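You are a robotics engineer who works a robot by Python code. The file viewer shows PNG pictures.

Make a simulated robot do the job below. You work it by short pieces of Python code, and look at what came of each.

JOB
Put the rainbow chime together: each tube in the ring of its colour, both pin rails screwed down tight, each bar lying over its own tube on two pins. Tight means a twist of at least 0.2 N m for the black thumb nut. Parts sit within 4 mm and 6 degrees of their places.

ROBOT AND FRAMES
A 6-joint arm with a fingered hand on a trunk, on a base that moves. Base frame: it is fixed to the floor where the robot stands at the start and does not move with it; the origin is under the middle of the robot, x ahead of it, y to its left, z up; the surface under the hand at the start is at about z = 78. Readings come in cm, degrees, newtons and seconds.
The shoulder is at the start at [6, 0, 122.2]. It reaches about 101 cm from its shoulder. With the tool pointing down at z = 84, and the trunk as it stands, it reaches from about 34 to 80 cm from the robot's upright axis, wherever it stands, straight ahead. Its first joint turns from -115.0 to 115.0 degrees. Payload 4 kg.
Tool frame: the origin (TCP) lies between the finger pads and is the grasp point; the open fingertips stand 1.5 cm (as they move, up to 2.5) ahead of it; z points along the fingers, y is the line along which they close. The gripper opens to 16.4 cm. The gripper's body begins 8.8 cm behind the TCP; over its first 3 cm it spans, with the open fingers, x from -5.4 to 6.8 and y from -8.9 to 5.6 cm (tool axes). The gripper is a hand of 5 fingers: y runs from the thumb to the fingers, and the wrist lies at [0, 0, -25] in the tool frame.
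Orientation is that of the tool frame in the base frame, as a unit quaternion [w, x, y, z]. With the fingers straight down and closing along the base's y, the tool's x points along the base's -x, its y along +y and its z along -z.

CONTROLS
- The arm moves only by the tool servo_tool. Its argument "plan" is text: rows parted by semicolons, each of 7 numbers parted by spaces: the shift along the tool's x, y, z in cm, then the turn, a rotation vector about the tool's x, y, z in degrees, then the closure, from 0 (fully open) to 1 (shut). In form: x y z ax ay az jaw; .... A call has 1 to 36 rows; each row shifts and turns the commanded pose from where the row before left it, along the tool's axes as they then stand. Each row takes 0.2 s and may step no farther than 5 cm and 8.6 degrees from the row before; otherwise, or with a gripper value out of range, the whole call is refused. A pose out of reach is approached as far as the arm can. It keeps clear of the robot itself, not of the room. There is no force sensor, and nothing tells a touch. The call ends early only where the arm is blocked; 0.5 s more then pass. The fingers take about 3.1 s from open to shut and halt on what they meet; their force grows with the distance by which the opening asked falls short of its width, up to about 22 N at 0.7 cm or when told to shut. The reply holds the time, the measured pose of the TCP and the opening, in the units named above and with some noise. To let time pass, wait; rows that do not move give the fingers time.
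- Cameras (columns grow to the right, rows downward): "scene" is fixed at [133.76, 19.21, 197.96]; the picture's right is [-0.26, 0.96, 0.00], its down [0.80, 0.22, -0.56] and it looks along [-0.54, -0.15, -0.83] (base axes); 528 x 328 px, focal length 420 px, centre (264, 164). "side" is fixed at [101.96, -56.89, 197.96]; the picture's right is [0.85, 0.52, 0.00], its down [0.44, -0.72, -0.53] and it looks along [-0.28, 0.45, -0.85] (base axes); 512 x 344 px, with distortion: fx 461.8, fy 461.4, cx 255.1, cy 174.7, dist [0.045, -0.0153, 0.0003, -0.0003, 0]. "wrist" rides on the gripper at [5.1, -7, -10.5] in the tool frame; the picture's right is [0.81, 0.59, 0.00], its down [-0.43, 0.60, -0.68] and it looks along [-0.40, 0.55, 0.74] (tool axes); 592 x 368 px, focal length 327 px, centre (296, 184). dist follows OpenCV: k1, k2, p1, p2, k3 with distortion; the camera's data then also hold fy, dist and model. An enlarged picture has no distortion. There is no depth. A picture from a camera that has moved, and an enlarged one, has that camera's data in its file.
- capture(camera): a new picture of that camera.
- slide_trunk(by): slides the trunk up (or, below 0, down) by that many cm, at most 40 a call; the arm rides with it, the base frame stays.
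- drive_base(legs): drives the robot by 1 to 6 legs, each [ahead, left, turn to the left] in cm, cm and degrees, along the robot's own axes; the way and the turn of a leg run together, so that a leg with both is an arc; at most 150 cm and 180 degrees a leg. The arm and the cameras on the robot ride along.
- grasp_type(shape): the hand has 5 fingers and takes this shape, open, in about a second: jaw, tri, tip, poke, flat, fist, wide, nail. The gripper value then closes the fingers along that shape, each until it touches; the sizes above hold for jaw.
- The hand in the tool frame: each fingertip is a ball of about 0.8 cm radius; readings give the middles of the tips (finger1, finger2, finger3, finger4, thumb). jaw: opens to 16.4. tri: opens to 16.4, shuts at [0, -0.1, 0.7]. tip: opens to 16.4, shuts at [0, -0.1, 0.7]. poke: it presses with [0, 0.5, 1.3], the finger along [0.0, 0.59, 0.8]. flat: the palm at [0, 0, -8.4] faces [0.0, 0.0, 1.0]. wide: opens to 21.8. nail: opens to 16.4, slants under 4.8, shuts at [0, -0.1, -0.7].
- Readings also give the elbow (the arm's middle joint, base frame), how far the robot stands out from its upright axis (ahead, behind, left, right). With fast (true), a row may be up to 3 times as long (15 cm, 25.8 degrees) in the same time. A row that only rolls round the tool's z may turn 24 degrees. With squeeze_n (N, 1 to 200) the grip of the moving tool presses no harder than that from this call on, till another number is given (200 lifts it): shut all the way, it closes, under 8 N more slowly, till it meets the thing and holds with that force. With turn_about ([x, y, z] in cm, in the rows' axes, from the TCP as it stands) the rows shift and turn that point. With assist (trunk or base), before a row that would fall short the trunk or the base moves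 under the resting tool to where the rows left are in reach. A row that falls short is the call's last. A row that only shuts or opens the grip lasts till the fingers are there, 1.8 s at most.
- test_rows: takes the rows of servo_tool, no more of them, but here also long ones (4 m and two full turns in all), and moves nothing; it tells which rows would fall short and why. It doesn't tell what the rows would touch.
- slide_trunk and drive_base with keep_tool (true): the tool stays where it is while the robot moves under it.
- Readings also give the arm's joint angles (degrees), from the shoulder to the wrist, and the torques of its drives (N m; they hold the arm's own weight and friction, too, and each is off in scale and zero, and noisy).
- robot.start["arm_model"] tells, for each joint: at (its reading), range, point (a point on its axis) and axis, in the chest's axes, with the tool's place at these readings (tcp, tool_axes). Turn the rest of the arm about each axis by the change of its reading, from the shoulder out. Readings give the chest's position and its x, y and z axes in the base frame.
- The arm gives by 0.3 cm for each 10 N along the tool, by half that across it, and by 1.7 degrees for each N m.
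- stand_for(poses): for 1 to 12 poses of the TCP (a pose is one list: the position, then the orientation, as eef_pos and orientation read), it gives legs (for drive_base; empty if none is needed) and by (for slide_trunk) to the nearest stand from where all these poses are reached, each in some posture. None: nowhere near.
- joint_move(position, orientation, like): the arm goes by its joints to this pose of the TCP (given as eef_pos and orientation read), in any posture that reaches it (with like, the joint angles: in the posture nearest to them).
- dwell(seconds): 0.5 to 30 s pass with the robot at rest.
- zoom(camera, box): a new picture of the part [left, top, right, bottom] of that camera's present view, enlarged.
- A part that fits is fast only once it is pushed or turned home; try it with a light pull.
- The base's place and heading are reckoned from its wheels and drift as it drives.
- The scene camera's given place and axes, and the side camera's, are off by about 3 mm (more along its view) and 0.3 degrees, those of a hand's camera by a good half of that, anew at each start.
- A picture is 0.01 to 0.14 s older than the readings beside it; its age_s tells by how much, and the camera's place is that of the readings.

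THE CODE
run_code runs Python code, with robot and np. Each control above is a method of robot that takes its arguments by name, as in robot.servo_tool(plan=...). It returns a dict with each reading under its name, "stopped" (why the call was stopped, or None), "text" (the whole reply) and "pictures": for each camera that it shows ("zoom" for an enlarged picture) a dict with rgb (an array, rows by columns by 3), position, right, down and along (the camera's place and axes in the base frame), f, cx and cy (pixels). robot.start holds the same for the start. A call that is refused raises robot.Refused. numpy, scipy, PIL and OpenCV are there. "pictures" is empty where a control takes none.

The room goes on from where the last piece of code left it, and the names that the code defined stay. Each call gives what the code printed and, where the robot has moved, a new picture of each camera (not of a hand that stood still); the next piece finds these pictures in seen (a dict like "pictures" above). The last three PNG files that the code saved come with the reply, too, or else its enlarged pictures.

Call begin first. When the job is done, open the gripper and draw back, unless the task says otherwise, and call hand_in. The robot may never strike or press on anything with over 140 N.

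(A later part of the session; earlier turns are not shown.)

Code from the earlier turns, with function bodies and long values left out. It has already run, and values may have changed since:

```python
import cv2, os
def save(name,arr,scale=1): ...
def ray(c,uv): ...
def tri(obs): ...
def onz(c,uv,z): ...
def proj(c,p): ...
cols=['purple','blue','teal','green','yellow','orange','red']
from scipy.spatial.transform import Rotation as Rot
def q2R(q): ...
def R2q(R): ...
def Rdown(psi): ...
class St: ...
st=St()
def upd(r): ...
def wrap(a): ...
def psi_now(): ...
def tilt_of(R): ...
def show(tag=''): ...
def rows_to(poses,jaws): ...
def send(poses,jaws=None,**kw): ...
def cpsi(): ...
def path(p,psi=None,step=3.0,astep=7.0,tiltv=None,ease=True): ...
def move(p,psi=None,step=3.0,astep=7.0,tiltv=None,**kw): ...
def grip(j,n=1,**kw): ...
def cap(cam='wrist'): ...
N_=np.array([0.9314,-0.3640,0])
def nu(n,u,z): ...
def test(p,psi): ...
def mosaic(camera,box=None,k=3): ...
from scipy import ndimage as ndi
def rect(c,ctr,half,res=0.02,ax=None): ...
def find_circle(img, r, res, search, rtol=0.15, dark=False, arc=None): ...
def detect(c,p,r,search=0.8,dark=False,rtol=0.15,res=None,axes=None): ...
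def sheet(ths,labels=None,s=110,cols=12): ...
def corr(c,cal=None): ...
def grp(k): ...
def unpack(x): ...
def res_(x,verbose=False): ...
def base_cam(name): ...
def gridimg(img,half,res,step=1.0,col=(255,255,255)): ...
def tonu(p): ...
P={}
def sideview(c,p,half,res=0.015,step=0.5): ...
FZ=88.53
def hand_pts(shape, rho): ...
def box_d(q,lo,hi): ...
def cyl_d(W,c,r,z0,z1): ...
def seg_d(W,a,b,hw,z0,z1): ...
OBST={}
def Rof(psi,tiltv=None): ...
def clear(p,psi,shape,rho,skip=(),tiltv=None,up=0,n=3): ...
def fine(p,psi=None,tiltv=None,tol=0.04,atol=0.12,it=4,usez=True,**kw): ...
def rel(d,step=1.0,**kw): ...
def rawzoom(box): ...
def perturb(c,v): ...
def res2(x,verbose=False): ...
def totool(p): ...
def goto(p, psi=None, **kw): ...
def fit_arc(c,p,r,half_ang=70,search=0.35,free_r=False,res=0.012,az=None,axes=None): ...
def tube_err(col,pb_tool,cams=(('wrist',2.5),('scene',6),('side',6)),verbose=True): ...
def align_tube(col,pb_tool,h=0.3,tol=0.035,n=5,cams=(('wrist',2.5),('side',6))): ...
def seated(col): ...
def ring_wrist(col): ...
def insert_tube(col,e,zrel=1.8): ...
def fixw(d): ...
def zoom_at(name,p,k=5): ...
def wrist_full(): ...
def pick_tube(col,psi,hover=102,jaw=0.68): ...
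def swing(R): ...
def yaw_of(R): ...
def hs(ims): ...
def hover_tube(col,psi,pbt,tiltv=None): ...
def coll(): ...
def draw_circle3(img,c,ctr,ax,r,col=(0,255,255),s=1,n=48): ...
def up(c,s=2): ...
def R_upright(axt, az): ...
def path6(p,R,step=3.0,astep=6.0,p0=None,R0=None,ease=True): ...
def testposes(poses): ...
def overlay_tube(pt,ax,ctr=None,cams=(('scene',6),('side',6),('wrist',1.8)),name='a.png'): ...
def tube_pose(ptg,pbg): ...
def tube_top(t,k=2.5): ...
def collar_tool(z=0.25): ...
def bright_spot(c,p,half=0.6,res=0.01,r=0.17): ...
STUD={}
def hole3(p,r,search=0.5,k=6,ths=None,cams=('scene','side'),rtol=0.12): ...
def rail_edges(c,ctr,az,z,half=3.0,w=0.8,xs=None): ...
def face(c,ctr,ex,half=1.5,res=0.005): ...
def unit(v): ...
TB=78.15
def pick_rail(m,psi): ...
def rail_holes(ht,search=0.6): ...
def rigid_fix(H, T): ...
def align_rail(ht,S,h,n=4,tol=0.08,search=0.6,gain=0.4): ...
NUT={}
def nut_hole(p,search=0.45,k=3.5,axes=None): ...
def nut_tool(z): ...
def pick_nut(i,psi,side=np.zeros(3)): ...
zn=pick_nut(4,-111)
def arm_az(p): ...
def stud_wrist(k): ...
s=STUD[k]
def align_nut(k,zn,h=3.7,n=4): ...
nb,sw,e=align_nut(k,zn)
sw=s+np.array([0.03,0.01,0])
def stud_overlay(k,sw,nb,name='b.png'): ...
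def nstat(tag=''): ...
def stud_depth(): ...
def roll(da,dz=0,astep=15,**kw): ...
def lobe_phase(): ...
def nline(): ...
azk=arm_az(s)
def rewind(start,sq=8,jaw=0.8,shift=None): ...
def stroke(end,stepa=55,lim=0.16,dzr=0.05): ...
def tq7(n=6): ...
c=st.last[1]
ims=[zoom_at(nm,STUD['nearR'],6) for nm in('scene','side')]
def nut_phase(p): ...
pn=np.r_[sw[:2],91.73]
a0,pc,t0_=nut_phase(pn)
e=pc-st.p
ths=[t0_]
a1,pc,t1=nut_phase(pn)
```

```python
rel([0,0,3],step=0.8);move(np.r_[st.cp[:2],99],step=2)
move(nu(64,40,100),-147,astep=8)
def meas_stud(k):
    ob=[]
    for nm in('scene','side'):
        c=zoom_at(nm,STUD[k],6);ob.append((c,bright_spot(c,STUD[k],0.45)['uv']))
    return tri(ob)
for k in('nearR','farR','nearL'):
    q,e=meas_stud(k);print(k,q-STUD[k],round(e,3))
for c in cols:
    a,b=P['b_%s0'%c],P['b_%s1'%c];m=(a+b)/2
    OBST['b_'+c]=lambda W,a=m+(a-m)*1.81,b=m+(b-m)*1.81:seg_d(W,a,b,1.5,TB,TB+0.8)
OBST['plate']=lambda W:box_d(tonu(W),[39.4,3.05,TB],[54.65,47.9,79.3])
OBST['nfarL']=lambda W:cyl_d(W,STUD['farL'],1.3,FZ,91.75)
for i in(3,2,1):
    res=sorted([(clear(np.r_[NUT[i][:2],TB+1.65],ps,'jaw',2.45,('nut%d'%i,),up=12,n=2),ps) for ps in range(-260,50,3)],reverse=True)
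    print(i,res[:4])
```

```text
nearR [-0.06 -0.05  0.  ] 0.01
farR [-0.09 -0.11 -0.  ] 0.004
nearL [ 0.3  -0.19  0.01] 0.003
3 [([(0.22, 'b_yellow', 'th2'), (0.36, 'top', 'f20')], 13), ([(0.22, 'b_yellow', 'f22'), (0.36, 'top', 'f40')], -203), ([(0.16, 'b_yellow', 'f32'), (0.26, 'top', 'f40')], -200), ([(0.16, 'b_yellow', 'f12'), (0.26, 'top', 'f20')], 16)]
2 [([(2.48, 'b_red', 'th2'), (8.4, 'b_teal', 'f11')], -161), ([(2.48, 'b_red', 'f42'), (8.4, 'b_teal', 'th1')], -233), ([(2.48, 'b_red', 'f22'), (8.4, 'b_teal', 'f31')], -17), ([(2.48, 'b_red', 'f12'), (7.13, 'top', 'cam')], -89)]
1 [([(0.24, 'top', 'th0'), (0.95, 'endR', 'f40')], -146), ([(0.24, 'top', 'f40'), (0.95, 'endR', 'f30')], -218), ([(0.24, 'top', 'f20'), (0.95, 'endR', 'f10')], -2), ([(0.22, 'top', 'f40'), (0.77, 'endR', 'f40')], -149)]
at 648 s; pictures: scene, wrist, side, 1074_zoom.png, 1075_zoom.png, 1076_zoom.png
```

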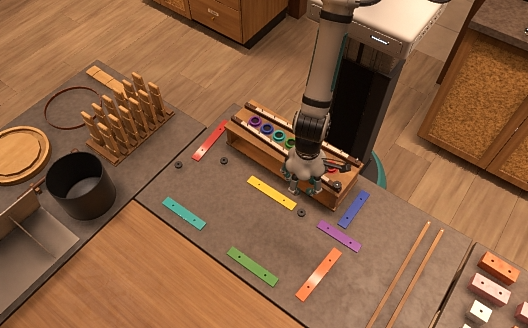

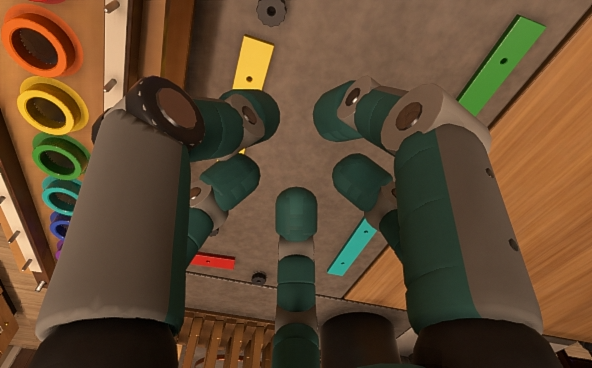

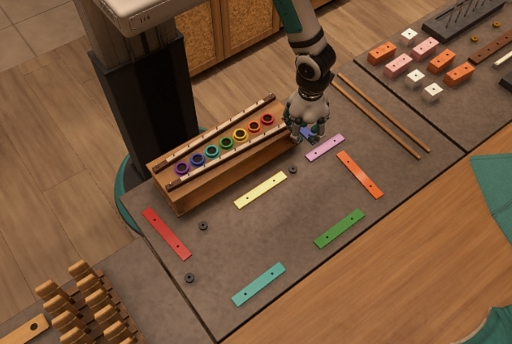

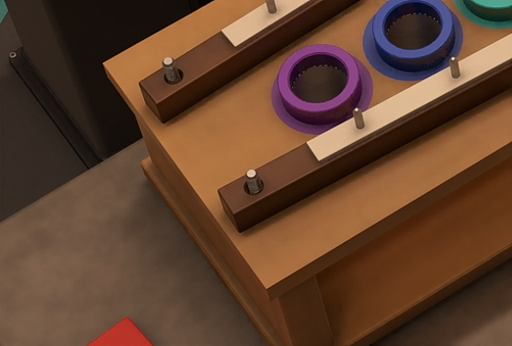

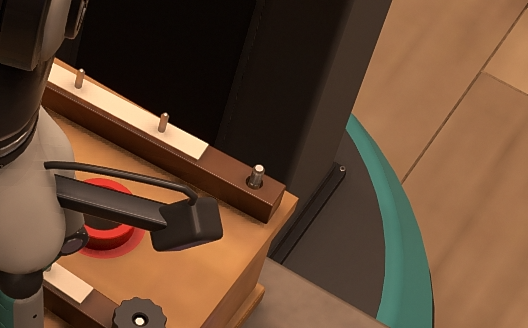

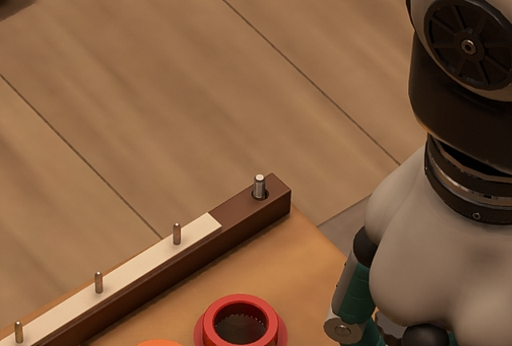

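```python
STUD0={k:v.copy() for k,v in STUD.items()};RING0={c:P['ring_'+c].copy() for c in cols}
FT=[np.eye(3),np.zeros(3)]
def upd_frame(keys=('nearR','farR','nearL'),verbose=True):
    A=[];B=[]
    for k in keys:
        q,e=meas_stud(k)
        if e<0.03 and abs(q[2]-91.535)<0.07: A.append(STUD0[k]);B.append(q)
        elif verbose: print('skip',k,q,e)
    A=np.array(A);B=np.array(B);assert len(A)>=2 and np.ptp(A[:,1])>20
    a=A-A.mean(0);b=B-B.mean(0);an=np.arctan2((a[:,0]*b[:,1]-a[:,1]*b[:,0]).sum(),(a[:,:2]*b[:,:2]).sum())
    Q=Rot.from_euler('z',an).as_matrix();t=B.mean(0)-Q@A.mean(0);t[2]=0;FT[0],FT[1]=Q,t
    for k in STUD: STUD[k]=Q@STUD0[k]+t
    for c in cols: P['ring_'+c]=Q@RING0[c]+t
    if verbose: print('frame turn %.2f'%np.degrees(an),'shift',P['ring_green']-RING0['green'],'res',np.abs(A@Q.T+t-B).max().round(3))
def floc(W): return tonu((W-FT[1])@FT[0])
OBST['top']=lambda W:box_d(floc(W),[39.4,3.05,FZ-1.2],[54.65,47.9,FZ])
OBST['plate']=lambda W:box_d(floc(W),[39.4,3.05,TB],[54.65,47.9,79.3])
OBST['endR']=lambda W:box_d(floc(W),[40,3.5,TB],[54.1,6,FZ])
OBST['endL']=lambda W:box_d(floc(W),[40,45,TB],[54.1,47.5,FZ])
for k in STUD: OBST['stud'+k]=lambda W,k=k:cyl_d(W,STUD[k],1.3,FZ,91.75)
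OBST.pop('nfarL')
upd_frame()
for i in(3,1):
    res=sorted([(min(clear(np.r_[NUT[i][:2],TB+1.65],ps,'jaw',2.45,('nut%d'%i,),up=2,n=1),clear(np.r_[NUT[i][:2],TB+3.7]+N_*1.5,ps,'jaw',2.45,('nut%d'%i,),up=12,n=1)),clear(np.r_[NUT[i][:2],TB+1.65],ps,'jaw',2.45,('nut%d'%i,'b_yellow'),up=2,n=1),ps) for ps in range(-260,50,3)],reverse=True)
    for r_ in res[:5]: print(i,r_)
```

```text
frame turn -0.55 shift [ 0.1  -0.16 -0.  ] res 0.009
3 ([(0.22, 'b_yellow', 'th2')], [(0.47, 'top', 'f20')], 13)
3 ([(0.22, 'b_yellow', 'f22')], [(0.47, 'top', 'f40')], -203)
3 ([(0.16, 'b_yellow', 'f32')], [(0.39, 'top', 'f40')], -200)
3 ([(0.16, 'b_yellow', 'f12')], [(0.39, 'top', 'f20')], 16)
3 ([(0.13, 'b_yellow', 'th2')], [(0.56, 'top', 'f20')], 10)
1 ([(0.64, 'top', 'f40')], [(0.64, 'top', 'f40')], -149)
1 ([(0.64, 'top', 'f30')], [(0.64, 'top', 'f30')], -221)
1 ([(0.64, 'top', 'f10')], [(0.64, 'top', 'f10')], -5)
1 ([(0.6, 'top', 'th0')], [(0.6, 'top', 'th0')], -146)
1 ([(0.6, 'top', 'f40')], [(0.6, 'top', 'f40')], -218)
at 648 s; pictures: 1081_zoom.png, 1082_zoom.png, 1083_zoom.png
```

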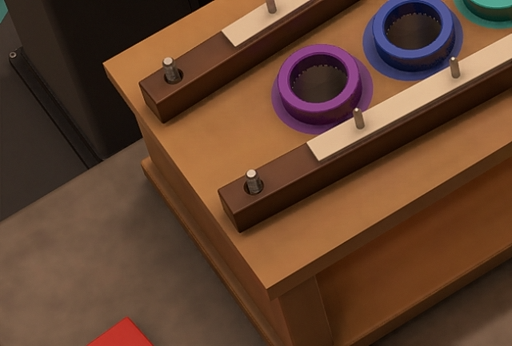

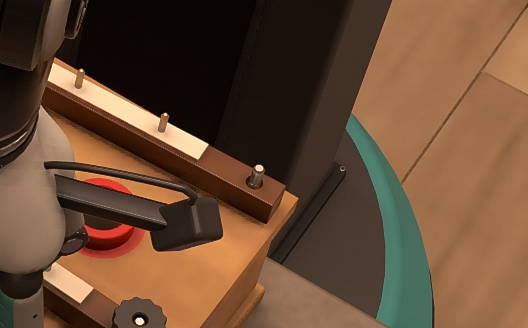

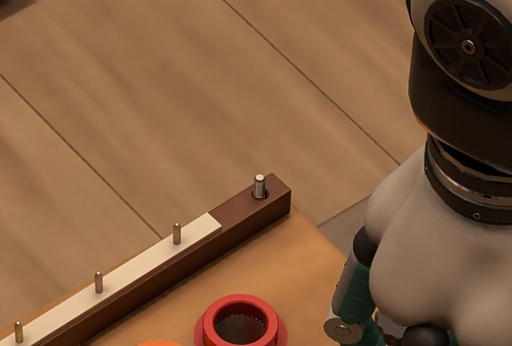

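```python
def nut_tool(z):
    c=zoom_at('wrist',st.p+st.R@np.array([0,0,z]),3.5);p=st.p+st.R@np.array([0,0,z])
    c=dict(c);c['rgb']=(255*(c['rgb']/255.)**0.6).astype(np.uint8)
    ax_=(st.R[:,0],-st.R[:,1])
    d=detect(c,p,0.415,0.4,False,0.05,res=0.006,axes=ax_)
    d2=detect(c,p,0.41,0.4,True,0.1,res=0.006,axes=ax_)
    if d2['q']>d['q'] and d2['r']>0.4: d=d2
    st.last=(d,c)
    return totool(d['p']),round(float(d['r']),3),round(float(d['q']),2)
def pick_nut(i,psi,side=np.zeros(3)):
    t=NUT[i]
    if abs(st.jaw-0.8)>0.005: grip(0.8)
    if st.cp[2]<98: move(np.r_[st.cp[:2],99],step=2.5)
    move(np.r_[t[:2],99]+side,psi,astep=8);goto(t+[0,0,8]+side,psi,step=2.5);goto(t+[0,0,2.25]+side,psi,step=1.2)
    if np.any(side): goto(t+[0,0,2.25],psi,step=0.5)
    a,pc,th=nut_phase(t);e=pc-st.p;print(e);assert np.linalg.norm(e[:2])<0.45
    rel([e[0]*0.7,e[1]*0.7,TB+1.65-st.p[2]],step=0.5)
    for k in range(2):
        a,pc,th=nut_phase(t);e=pc-st.p;print(e,st.r['joint torques'])
        if np.linalg.norm(e[:2])<0.1: break
        rel([e[0]*0.5,e[1]*0.5,0])
    grip(1.0,squeeze_n=5);grip(1.0,n=2,squeeze_n=8);print('w',st.r['gripper_width'],st.r['fingertips'])
    z=st.p[2]-t[2];print(z,nut_tool(z))
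    rel([0,0,1.6],step=0.4);print(nut_tool(z))
    if np.any(side): rel(side*1.3,step=0.6)
    OBST.pop('nut%d'%i,None)
    move(np.r_[st.cp[:2],99],step=2)
    return z
def hover_nut(k):
    global s,sw,nb,azk
    s=STUD[k];azk=arm_az(s);ps0=azk+76
    move(np.r_[s[:2]+[0.3,0.1],99],ps0,astep=8)
    goto(s+[0,0,7.0],ps0,step=1);ss=[]
    for h in(6.4,5.9):
        rel([0,0,s[2]+h-st.p[2]]);d,c=stud_wrist(k);print('stud',d['p']-s);ss.append(d['p'])
    ss=[x for x in ss if np.linalg.norm(x-s)<0.25]
    sw=np.mean(ss+[s],0)
    nt=nut_tool(zn);print(nt);nb=np.array([nt[0][0],nt[0][1],zn+1.4])
    e=sw-(st.p+st.R@nb);rel([e[0]*0.8,e[1]*0.8,e[2]+0.6],step=0.7)
    for h in(0.3,0.22,0.2):
        zoom_at('wrist',s,4);e=sw-(st.p+st.R@nb);print('err',e)
        if h<0.25 and np.linalg.norm(e[:2])<0.07: break
        rel([e[0]*0.55,e[1]*0.55,min(0,e[2]+h)])
    stud_overlay(k,sw,nb)
zn=pick_nut(3,13,N_*1.5)
k='nearL';hover_nut(k)
```

```text
[-0.12 -0.06 -2.17]
[-0.   -0.08 -0.34] [-0.25, -16.44, 0.21, -4.11, -0.05, -0.04, 0.02]
w 2.19 [[1.72, -0.6, 0.68], [1.0, 1.48, 0.59], [-1.17, 1.51, 0.72], [-1.66, -0.63, 0.63], [0.02, -1.78, 0.65]]
0.3400000000000034 (array([-0.06,  0.04,  0.34]), 0.415, 0.99)
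(array([-0.05,  0.04,  0.34]), 0.416, 0.99)
stud [0.07 0.04 0.  ]
stud [-0.02  0.03  0.  ]
(array([-0.05, -0.01,  0.34]), 0.418, 0.99)
err [-0.07  0.01 -0.62]
err [-0.01 -0.04 -0.46]
at 674 s; pictures: scene, wrist, side, b.png
```

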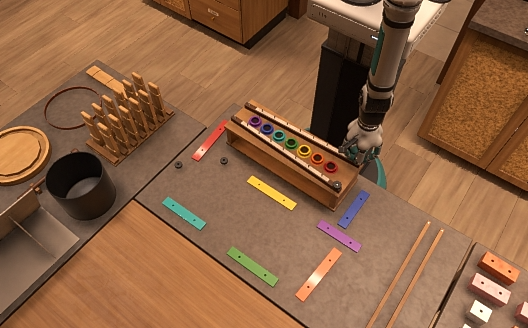

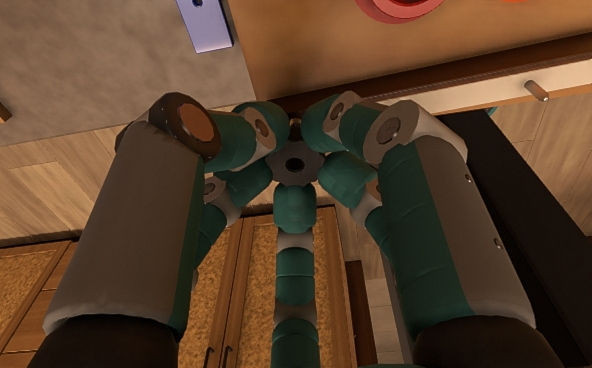

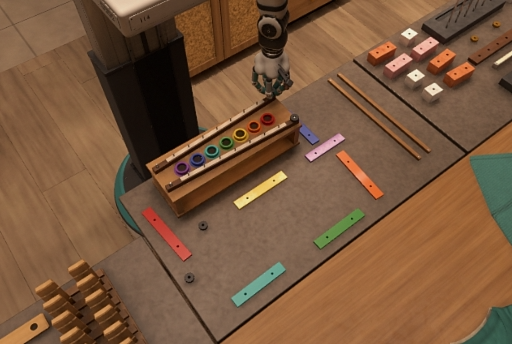

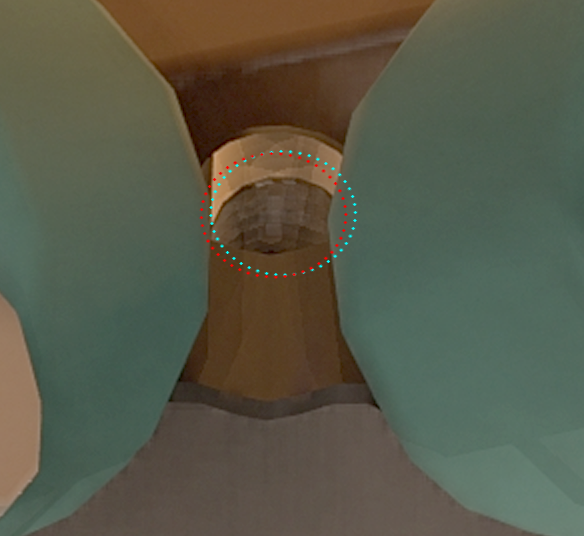

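```python
def seat_nut():
    n0=nut_tool(zn)[0];gap=st.p[2]-zn-1.4-s[2];z0=st.cp[2]-gap
    for dep in(0.0,0.25,0.5,0.8,1.0,1.1):
        rel([0,0,z0-dep-st.cp[2]],step=0.15);nt=nstat()
        sh=nt[0]-n0;dp=stud_depth();print('   ',dp)
        if dep<0.9 and (np.linalg.norm(sh)>0.09 or (st.p[2]-zn-1.4-s[2])>-dep+0.22): print('blocked?');return False
        if dep>=1.0 and dp[1]>4 and dp[0]<0.5: break
    return True
ok=seat_nut()
save('a.png',st.last[1]['rgb'])
```

```text
cmdz 92.66 nutbottom-tip -0.07 xy [-0.01 -0.04] psi 93.4/93.6 (array([-0.06, -0.02,  0.34]), 0.418, 1.0) [0.0, -12.44, 0.16, -2.19, 0.1, -0.07, -0.08] 2.2
    (0.41, 0.3)
 cmdz 92.41 nutbottom-tip -0.21 xy [-0.07  0.06] psi 93.4/93.6 (array([-0.06, -0.  ,  0.34]), 0.418, 1.0) [0.23, -12.35, 0.24, -2.59, 0.04, -0.12, -0.09] 2.1
    (0.48, 0.2)
 cmdz 92.16 nutbottom-tip -0.56 xy [-0.02 -0.11] psi 93.4/93.6 (array([-0.06, -0.  ,  0.34]), 0.417, 0.99) [-0.73, -13.29, 0.45, -1.8, 0.1, 0.0, -0.13] 2.1
    (0.55, 0.3)
 cmdz 91.86 nutbottom-tip -0.93 xy [ 0.02 -0.01] psi 93.4/93.6 (array([-0.04,  0.01,  0.34]), 0.417, 1.0) [-0.97, -13.47, 0.25, -2.96, -0.09, -0.38, -0.01] 2.12
    (0.47, 15.6)
 cmdz 91.66 nutbottom-tip -0.96 xy [ 0.05 -0.03] psi 93.4/93.6 (array([-0.06,  0.03,  0.34]), 0.418, 0.97) [-0.85, -12.46, -0.17, -3.43, -0.14, -0.34, 0.02] 2.12
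    (0.48, 13.6)
at 678 s; pictures: scene, wrist, side, a.png
```

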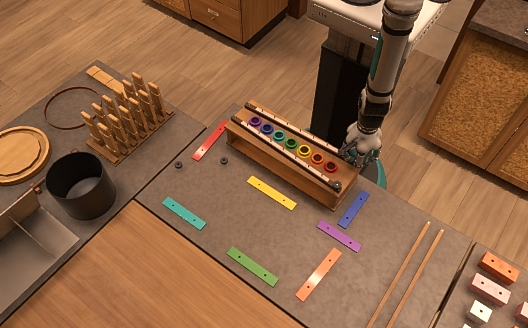

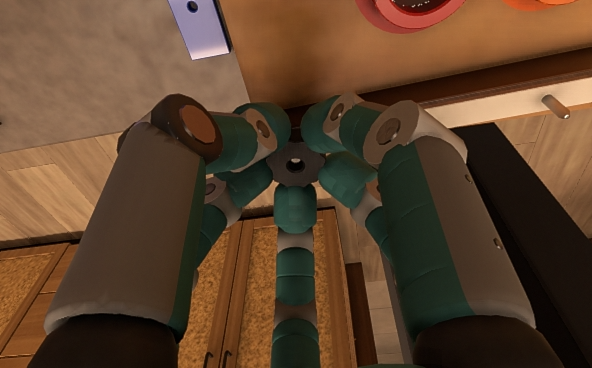

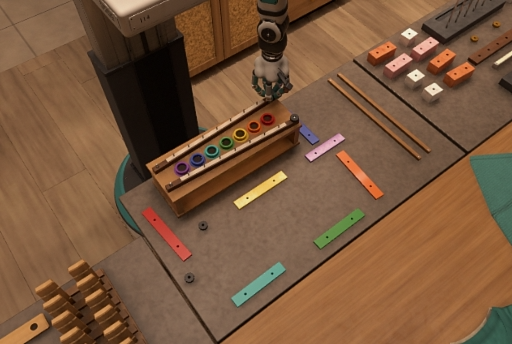

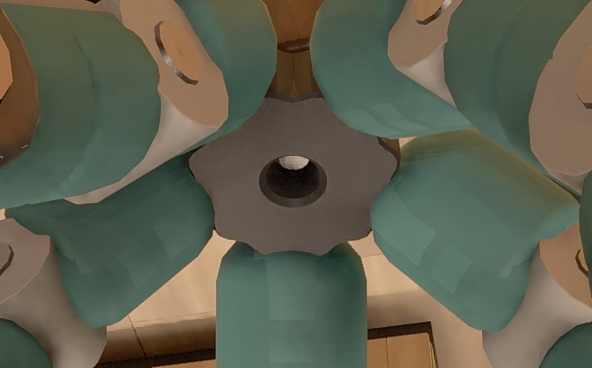

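```python
def nline():
    nt=nut_tool(zn);dp=stud_depth();print('psi %.1f/%.1f z %.2f'%(psi_now(),cpsi(),st.p[2]),nt[0][:2],'depth',dp[0],'tq',st.r['joint torques'],'w',st.r['gripper_width']);return dp[0]
def regrip(start,sq,depth):
    global zn
    grip(0.79)
    top=91.535+depth;zt=max(top+0.13,91.88)
    roll(start-cpsi(),astep=22)
    for i in range(3):
        a,pc,th=nut_phase(np.r_[sw[:2],top]);e=pc-st.p;ez=zt-st.p[2]
        if np.linalg.norm(e[:2])<0.08 and abs(ez)<0.1: break
        assert np.linalg.norm(e[:2])<0.5
        if i<2: rel([e[0]*0.55,e[1]*0.55,ez*0.8])
    print('regrip offset',e[:2],round(ez,2),'phase',a)
    zn=zt-top
    grip(1.0,squeeze_n=sq);grip(1.0);nline()
    return a
def free_strokes(n=3):
    for i in range(n):
        if i>0: regrip(azk+76,6,0.48-0.09*i)
        if stroke(azk-256,112 if i<2 else 56,lim=0.17,dzr=0.08): return True
    return False
print(free_strokes())
```

```text
psi -18.5/-18.4 z 92.30 [-0.05  0.07] depth 0.45 tq [-0.65, -12.97, 0.16, -3.31, -0.04, -0.37, -0.15] w 2.1
psi -130.8/-130.4 z 92.36 [-0.03  0.06] depth 0.42 tq [0.95, -12.12, -0.01, -1.11, -0.11, 0.34, -0.06] w 2.18
psi -238.7/-238.4 z 92.19 [-0.1   0.09] depth 0.38 tq [0.56, -12.13, -0.11, -2.14, -0.14, -0.12, 0.02] w 2.22
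regrip offset [0.04 0.04] 0.06 phase 9.0
psi 93.3/93.6 z 91.98 [-0.04  0.09] depth 0.39 tq [-0.41, -12.99, 0.23, -1.81, -0.09, 0.23, 0.05] w 2.22
psi -18.8/-18.4 z 92.01 [0.01 0.02] depth 0.36 tq [-0.61, -14.45, 0.08, -3.56, 0.08, -0.54, -0.1] w 2.14
psi -130.7/-130.4 z 91.92 [-0.03  0.02] depth 0.33 tq [0.71, -13.67, 0.33, -3.11, -0.09, -0.37, -0.1] w 2.13
psi -238.7/-238.4 z 92.03 [-0.01  0.06] depth 0.3 tq [-0.68, -13.84, 0.23, -1.33, -0.03, 0.34, -0.13] w 2.14
regrip offset [ 0.07 -0.07] 0.1 phase 9.0
psi 93.3/93.6 z 91.84 [-0.03  0.03] depth 0.3 tq [-0.07, -12.62, 0.1, -0.86, -0.04, 0.29, 0.02] w 1.89
psi 37.3/37.6 z 91.93 [-0.01  0.05] depth 0.28 tq [-0.71, -12.99, 0.17, -2.86, -0.04, -0.06, 0.01] w 1.93
psi -18.8/-18.4 z 91.88 [-0.03  0.03] depth 0.27 tq [-0.62, -13.39, 0.23, -3.08, 0.16, -0.26, -0.07] w 1.92
psi -74.8/-74.4 z 91.87 [-0.03  0.05] depth 0.26 tq [-0.75, -13.32, 0.22, -1.48, 0.11, 0.08, -0.09] w 1.92
psi -131.0/-130.4 z 91.95 [-0.03  0.02] depth 0.25 tq [1.05, -13.84, 0.15, -2.8, -0.03, -0.05, -0.09] w 1.87
psi -186.7/-186.4 z 91.87 [-0.01  0.03] depth 0.23 tq [-0.61, -13.78, 0.24, -2.62, -0.07, -0.04, -0.05] w 1.86
psi -238.9/-238.4 z 91.83 [-0.03  0.  ] depth 0.22 tq [0.16, -12.38, 0.14, -0.39, -0.06, 0.41, -0.08] w 1.87
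False
at 721 s; pictures: scene, wrist, side, a.png
```

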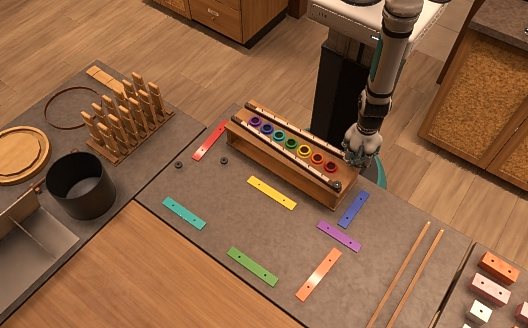

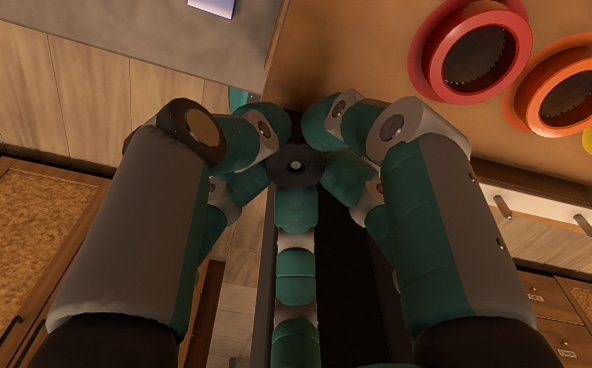

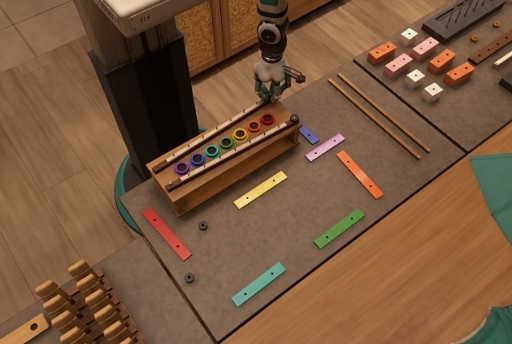

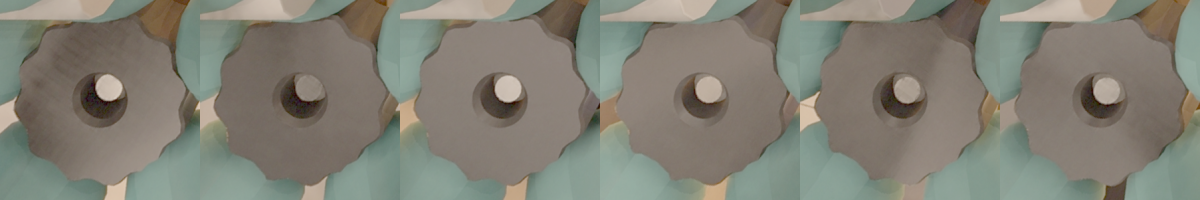

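```python
def rho(): return np.round([np.hypot(f[0],f[1]) for f in st.r['fingertips']],2)
def tighten(target=0.28):
    regrip(azk+76,14,0.21)
    while cpsi()-(azk-256)>20:
        t7=st.r['joint torques'][6]
        roll(-20 if t7<0.15 else -12,astep=7)
        t7=st.r['joint torques'][6]
        if t7>0.17: t7=(t7+2*tq7(2)[0])/3
        nt=nut_tool(zn);print('psi %.0f t7 %.2f'%(cpsi(),t7),'depth',stud_depth()[0],rho(),st.r['joint torques'][:2])
        if rho().min()<1.4: print('fingers ride up');break
        if t7>=target: break
    grip(0.79)
def test_nut(steps=(6,5,4)):
    a0=regrip(cpsi()+18,14,0.18);out=[]
    for da in steps:
        roll(-da,astep=6);t7=(st.r['joint torques'][6]+2*tq7(2)[0])/3;out.append(round(t7,2))
        if t7>0.29: break
    print('test torques',out,rho())
    grip(0.79);a1,pc,t1=nut_phase(np.r_[sw[:2],91.72]);print('nut turned',(a0-a1+5)%30-5,'baseline',tq7(3)[0])
tighten();test_nut()
```

```text
regrip offset [ 0.02 -0.06] 0.02 phase 10.5
psi 93.2/93.6 z 91.82 [-0.03  0.11] depth 0.21 tq [-0.62, -12.52, 0.0, -0.18, 0.03, 0.54, -0.11] w 1.94
psi 74 t7 -0.04 depth 0.2 [1.69 1.87 1.88 1.79 1.73] [-0.85, -13.03]
psi 54 t7 0.03 depth 0.2 [1.73 1.78 1.91 1.85 1.73] [-0.73, -12.94]
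psi 34 t7 -0.04 depth 0.19 [1.77 1.94 1.83 1.76 1.73] [-1.96, -14.01]
psi 14 t7 -0.08 depth 0.19 [1.77 1.94 1.83 1.76 1.73] [-1.82, -13.69]
psi -6 t7 -0.01 depth 0.02 [1.72 1.72 1.83 1.76 1.73] [-1.83, -14.09]
psi -26 t7 -0.05 depth 0.02 [1.72 1.81 1.96 1.76 1.73] [-2.14, -14.44]
psi -46 t7 0.02 depth 0.02 [1.79 1.77 1.96 1.76 1.73] [-0.51, -14.91]
psi -66 t7 0.16 depth 0.18 [1.83 1.75 1.84 1.76 1.73] [-1.55, -14.45]
psi -86 t7 0.30 depth 0.18 [1.83 1.81 1.79 1.76 1.73] [-0.34, -14.58]
regrip offset [ 0.05 -0.01] -0.03 phase 18.0
psi -68.8/-68.4 z 91.77 [-0.09  0.12] depth 0.18 tq [-0.34, -13.13, 0.03, -2.55, 0.05, -0.07, -0.03] w 2.27
test torques [0.0, 0.19, 0.32] [1.7  1.82 1.8  1.82 1.79]
nut turned 7.5 baseline -0.037
at 752 s; pictures: scene, wrist, side, 1200_zoom.png, 1203_zoom.png, 1214_zoom.png
```

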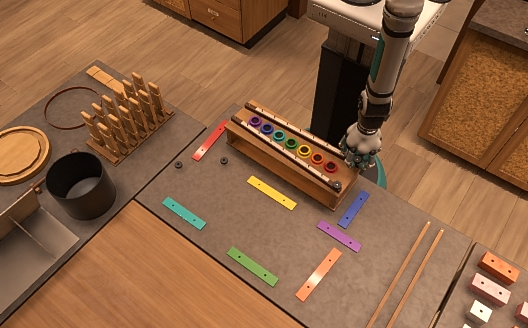

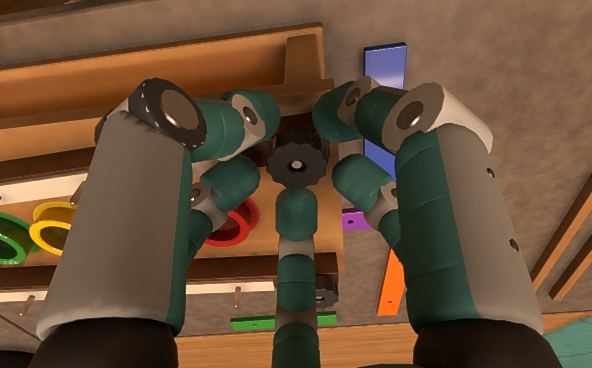

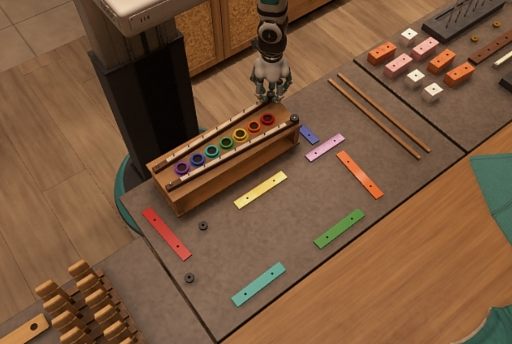

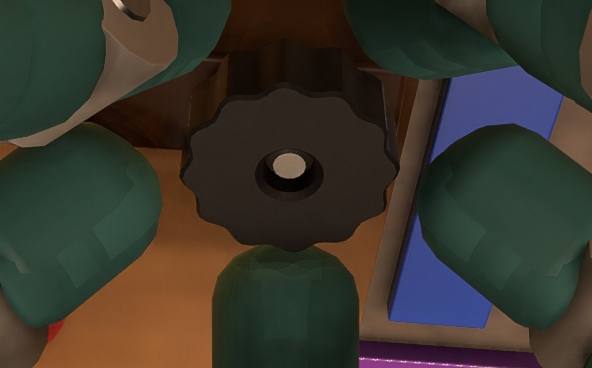

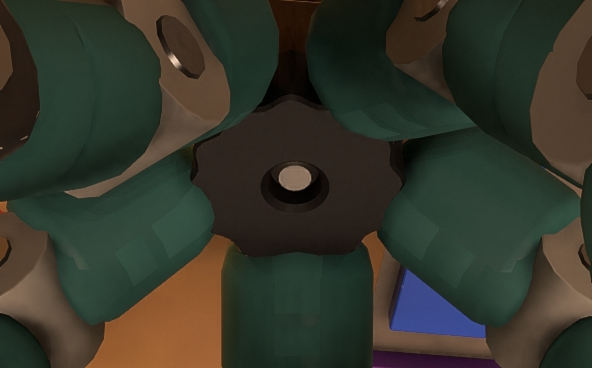

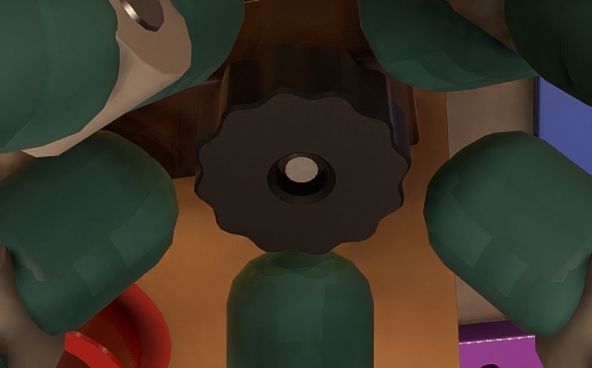

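```python
def test_nut(steps=(6,5,4,3,3),lim=0.35):
    a0=regrip(cpsi()+15,14,0.18);out=[]
    for da in steps:
        roll(-da,astep=6);t7=(st.r['joint torques'][6]+2*tq7(2)[0])/3;out.append(round(t7,2))
        if t7>lim: break
    print('test torques',out,rho())
    grip(0.79);a1,pc,t1=nut_phase(np.r_[sw[:2],91.72]);tn=(a0-a1+5)%30-5;print('nut turned',tn,'baseline',tq7(3)[0]);return tn
test_nut();test_nut(lim=0.2)
```

```text
regrip offset [-0.03  0.01] 0.07 phase 10.5
psi -68.7/-68.4 z 91.76 [-0.05  0.07] depth 0.18 tq [0.02, -13.49, 0.17, -2.08, 0.1, 0.09, -0.07] w 2.02
test torques [0.18, -0.1, -0.06, 0.04, 0.23] [1.47 1.51 1.59 1.66 1.48]
nut turned 0.0 baseline -0.037
regrip offset [-0.01  0.06] 0.05 phase 10.5
psi -74.6/-74.4 z 91.80 [-0.02  0.03] depth 0.17 tq [-0.32, -13.24, 0.41, -1.11, 0.12, 0.11, -0.11] w 2.12
test torques [0.04, 0.03, -0.04, 0.02, 0.16] [1.59 1.55 1.55 1.57 1.49]
nut turned 0.0 baseline -0.037
at 781 s; pictures: scene, wrist, side, 1253_zoom.png, 1256_zoom.png, 1273_zoom.png
```

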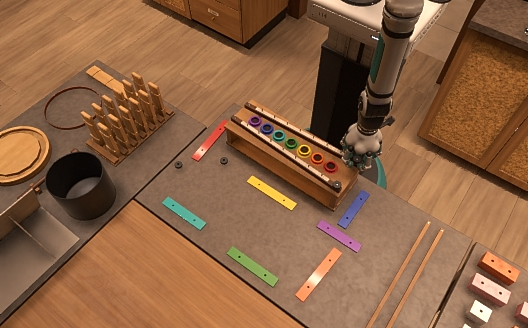

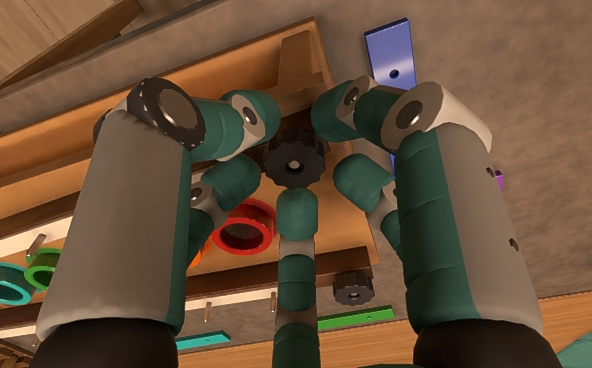

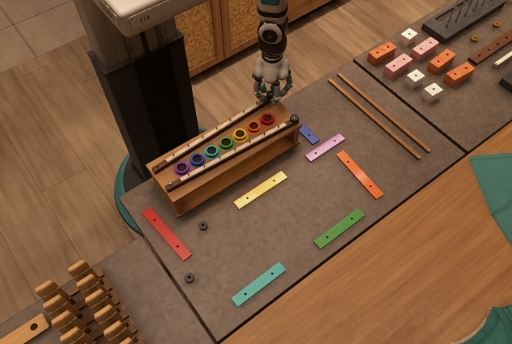

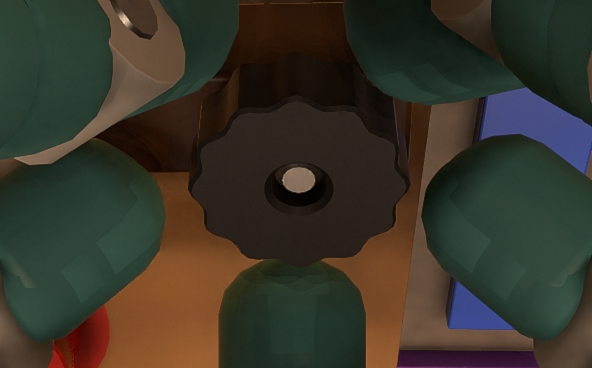

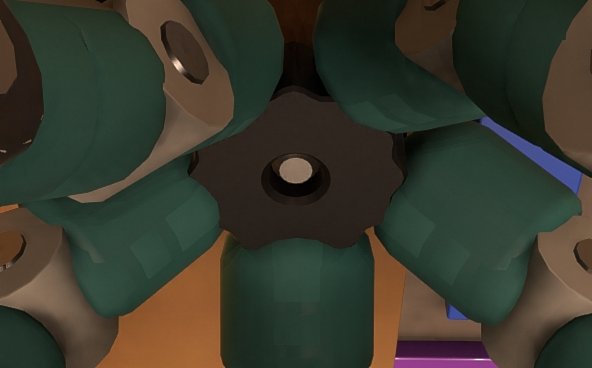

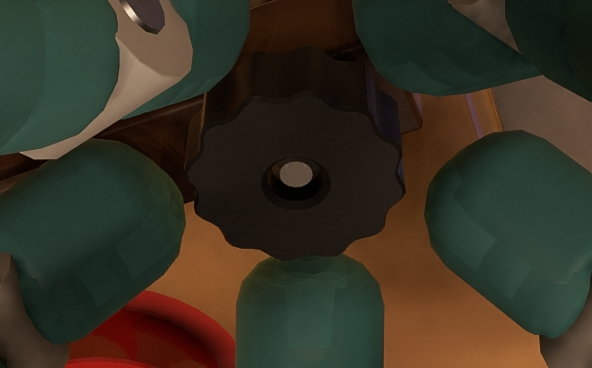

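```python
def test_nut(steps=(6,5,5,5,5,5,5,5),lim=0.35,sq=16,back=20):
    a0=regrip(cpsi()+back,sq,0.2);out=[]
    for da in steps:
        roll(-da,astep=6);t7=st.r['joint torques'][6]
        if t7>0.25: t7=(t7+tq7(1)[0])/2
        out.append(round(t7,2))
        if t7>lim or rho().min()<1.3: break
    print('test torques',out,rho())
    grip(0.79);a1,pc,t1=nut_phase(np.r_[sw[:2],91.72]);tn=(a0-a1+5)%30-5;print('nut turned',tn);return tn
rel([0,0,0.08])
test_nut()
```

```text
regrip offset [-0.06  0.04] -0.08 phase 10.5
psi -75.6/-75.4 z 91.91 [ 0.06 -0.11] depth 0.18 tq [-0.58, -12.94, -0.05, -2.2, -0.06, 0.0, 0.01] w 2.27
test torques [0.0, 0.1, 0.23, 0.33, 0.39] [1.85 1.6  1.72 1.89 1.8 ]
nut turned 19.5
at 790 s; pictures: scene, wrist, side, 1281_zoom.png, 1284_zoom.png, 1294_zoom.png
```

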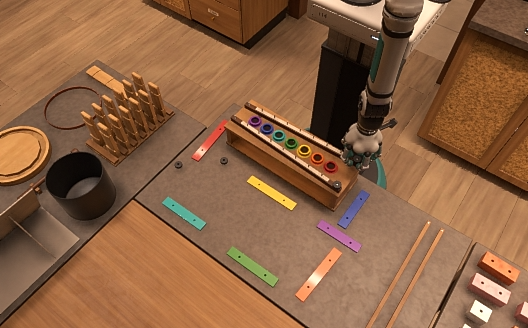

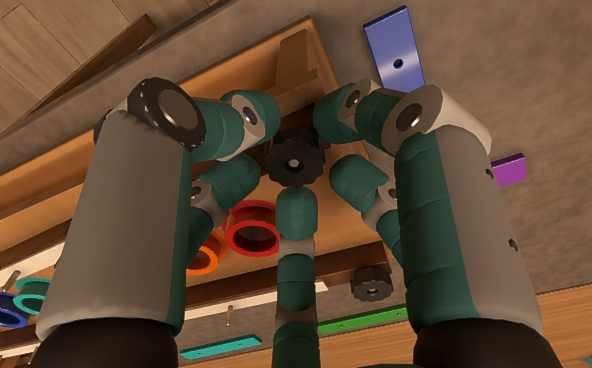

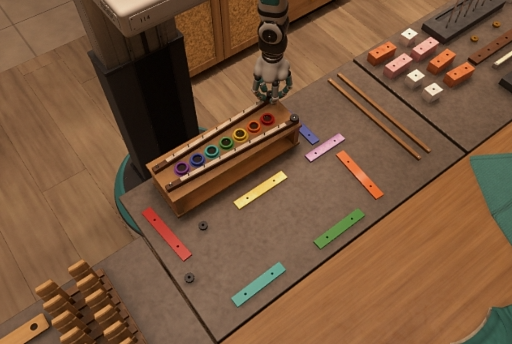

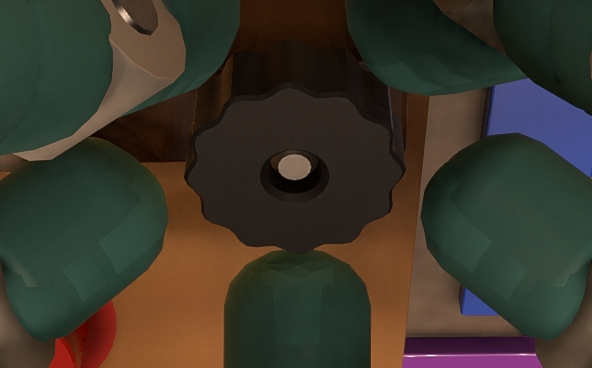

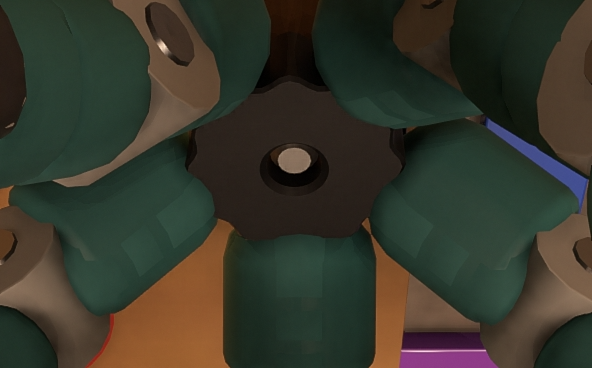

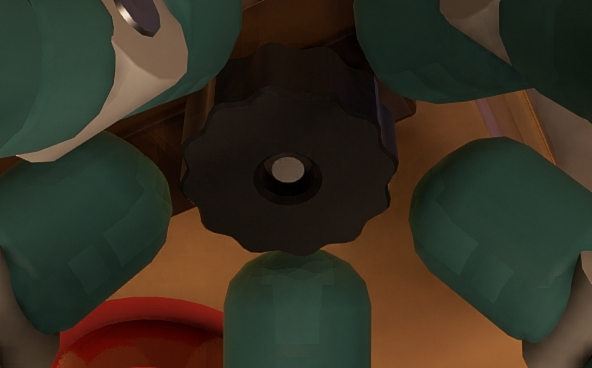

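```python
a1,pc,t1=nut_phase(np.r_[sw[:2],91.72]);print(a1)
a0=regrip(cpsi()+20,16,0.2);ths=[t1];out=[]
def world_view():
    c=zoom_at('wrist',np.r_[sw[:2],91.72],3.5);d=detect(c,np.r_[sw[:2],91.72],0.415,0.45,False,0.05,res=0.006)
    return gridimg((255*(rect(c,d['p'],1.6,0.008)/255.)**0.55).astype(np.uint8),1.6,0.008,5)
ths.append(world_view())
for i in range(6):
    roll(-4,astep=6);t7=(st.r['joint torques'][6]+tq7(1)[0])/2;out.append(round(t7,2));ths.append(world_view())
    if t7>0.33: break
print(out,rho())
grip(0.79);a2,pc,t2=nut_phase(np.r_[sw[:2],91.72]);ths.append(t2);print(a0,a2)
save('a.png',sheet(ths,None,330,5))
```

```text
21.0
regrip offset [-0.02  0.  ] -0.04 phase 21.0
psi -81.8/-81.4 z 91.86 [-0.   -0.05] depth 0.17 tq [-0.74, -13.66, 0.46, -3.15, 0.02, -0.15, 0.03] w 2.36
[0.04, 0.2, 0.4] [1.83 1.76 1.62 1.82 1.88]
21.0 21.0
at 799 s; pictures: scene, wrist, side, a.png
```

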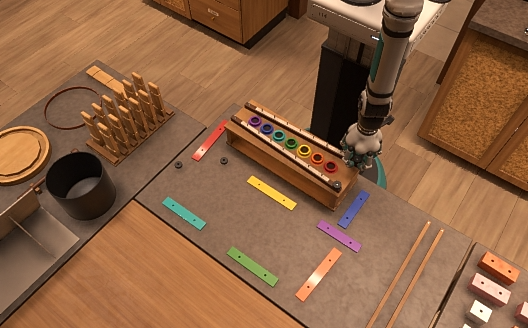

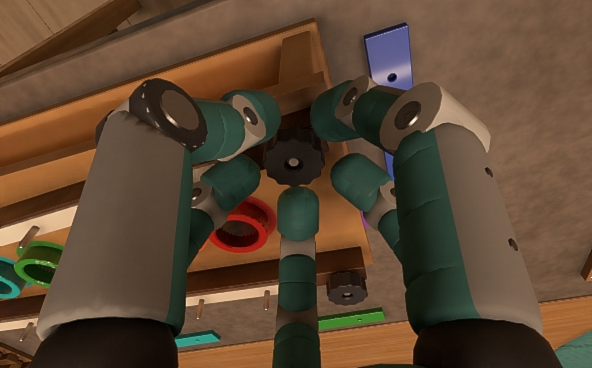

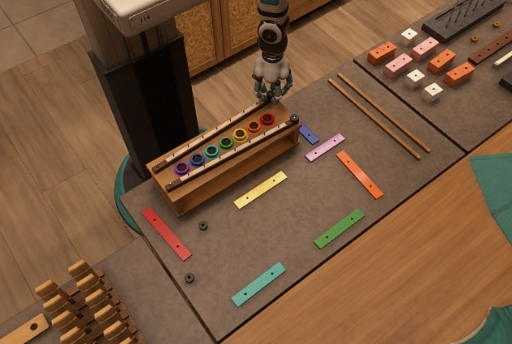

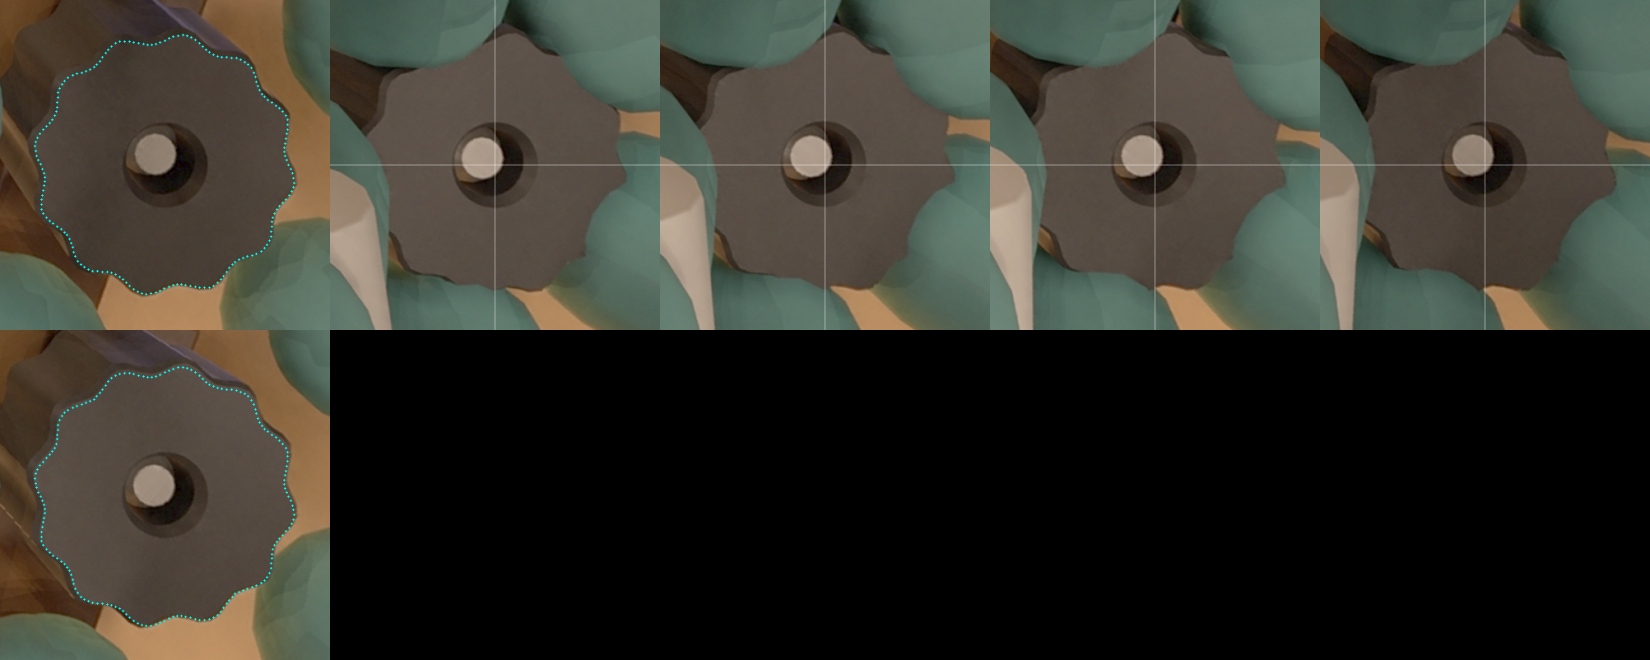

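```python
rel([0,0,3],step=0.8);move(np.r_[st.cp[:2],99],step=2)
move(nu(66,30,100),-100,astep=8)
upd_frame(('nearR','farR','nearL','farL'))
move(nu(72,8,100),-89,astep=8)
zn=pick_nut(2,-89)
k='farR';hover_nut(k)
```

```text
skip nearL [55.76 27.44 91.52] 0.21066122025953654
skip farL [66.63 23.09 92.1 ] 0.05694908604770508
Traceback (most recent call last):
  File "code87", line 4, in <module>
    upd_frame(('nearR','farR','nearL','farL'))
    ~~~~~~~~~^^^^^^^^^^^^^^^^^^^^^^^^^^^^^^^^^
  File "code79", line 10, in upd_frame
    A=np.array(A);B=np.array(B);assert len(A)>=2 and np.ptp(A[:,1])>20
                                       ^^^^^^^^^^^^^^^^^^^^^^^^^^^^^^^
AssertionError
at 805 s; pictures: scene, wrist, side, 1324_zoom.png, 1325_zoom.png, 1326_zoom.png
```

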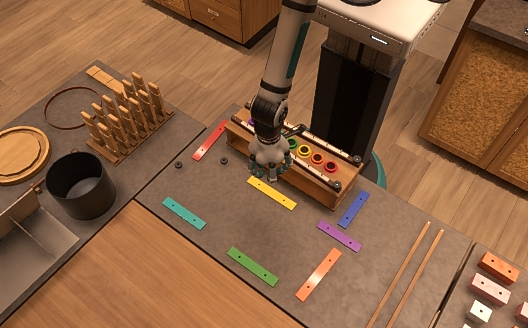

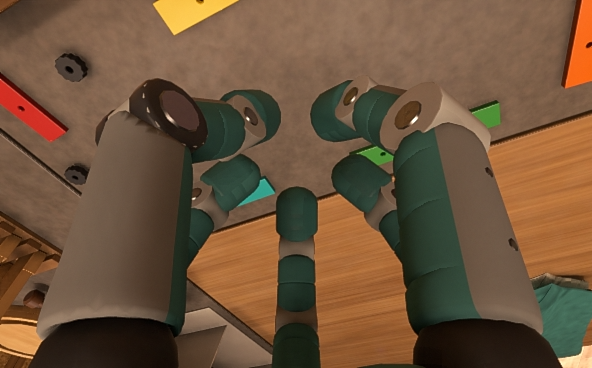

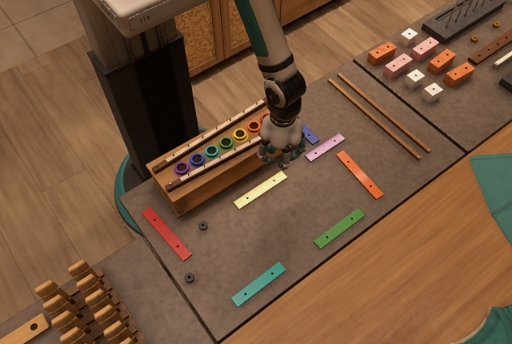

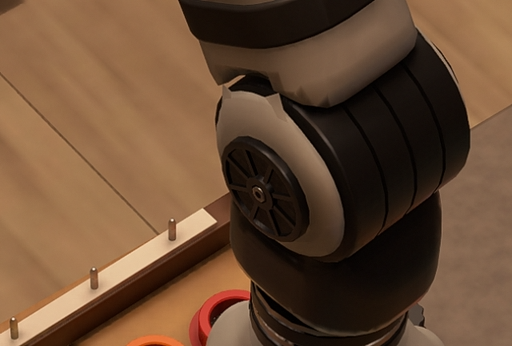

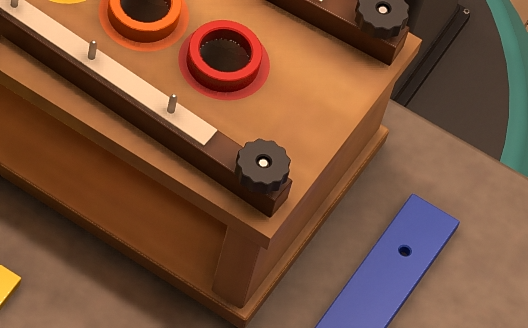

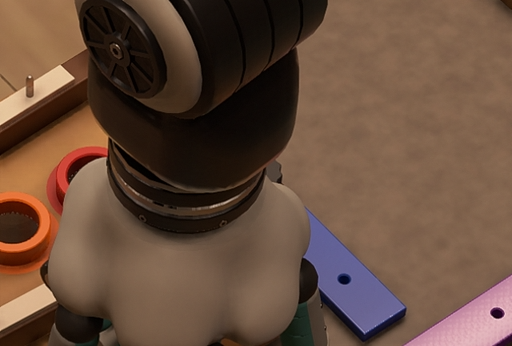

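```python
def park():
    if st.cp[2]<98: move(np.r_[st.cp[:2],100],step=2.5)
    move(nu(62,64,101),step=3.5)
park();upd_frame(('nearR','farR','nearL','farL'))
move(nu(70,8,100),-89,astep=8,step=3.5)
zn=pick_nut(2,-89)
k='farR';hover_nut(k)
```

```text
frame turn -0.51 shift [ 0.07 -0.2   0.  ] res 0.031
[ 0.05  0.16 -2.22]
[ 0.09  0.02 -0.32] [-0.65, -18.91, 0.09, -7.68, -0.06, -0.04, -0.01]
w 2.21 [[1.92, -0.68, 0.67], [1.3, 1.6, 0.65], [-1.12, 1.48, 0.61], [-1.65, -0.51, 0.63], [-0.01, -1.79, 0.59]]
0.3299999999999983 (array([0.01, 0.19, 0.33]), 0.421, 0.92)
(array([0.01, 0.19, 0.33]), 0.421, 0.9)
stud [0.09 0.08 0.  ]
stud [ 0.04 -0.01  0.  ]
(array([0.01, 0.19, 0.33]), 0.421, 1.0)
err [ 0.04 -0.09 -0.62]
err [ 0.01 -0.09 -0.38]
err [ 0.08 -0.01 -0.15]
at 834 s; pictures: scene, wrist, side, b.png
```

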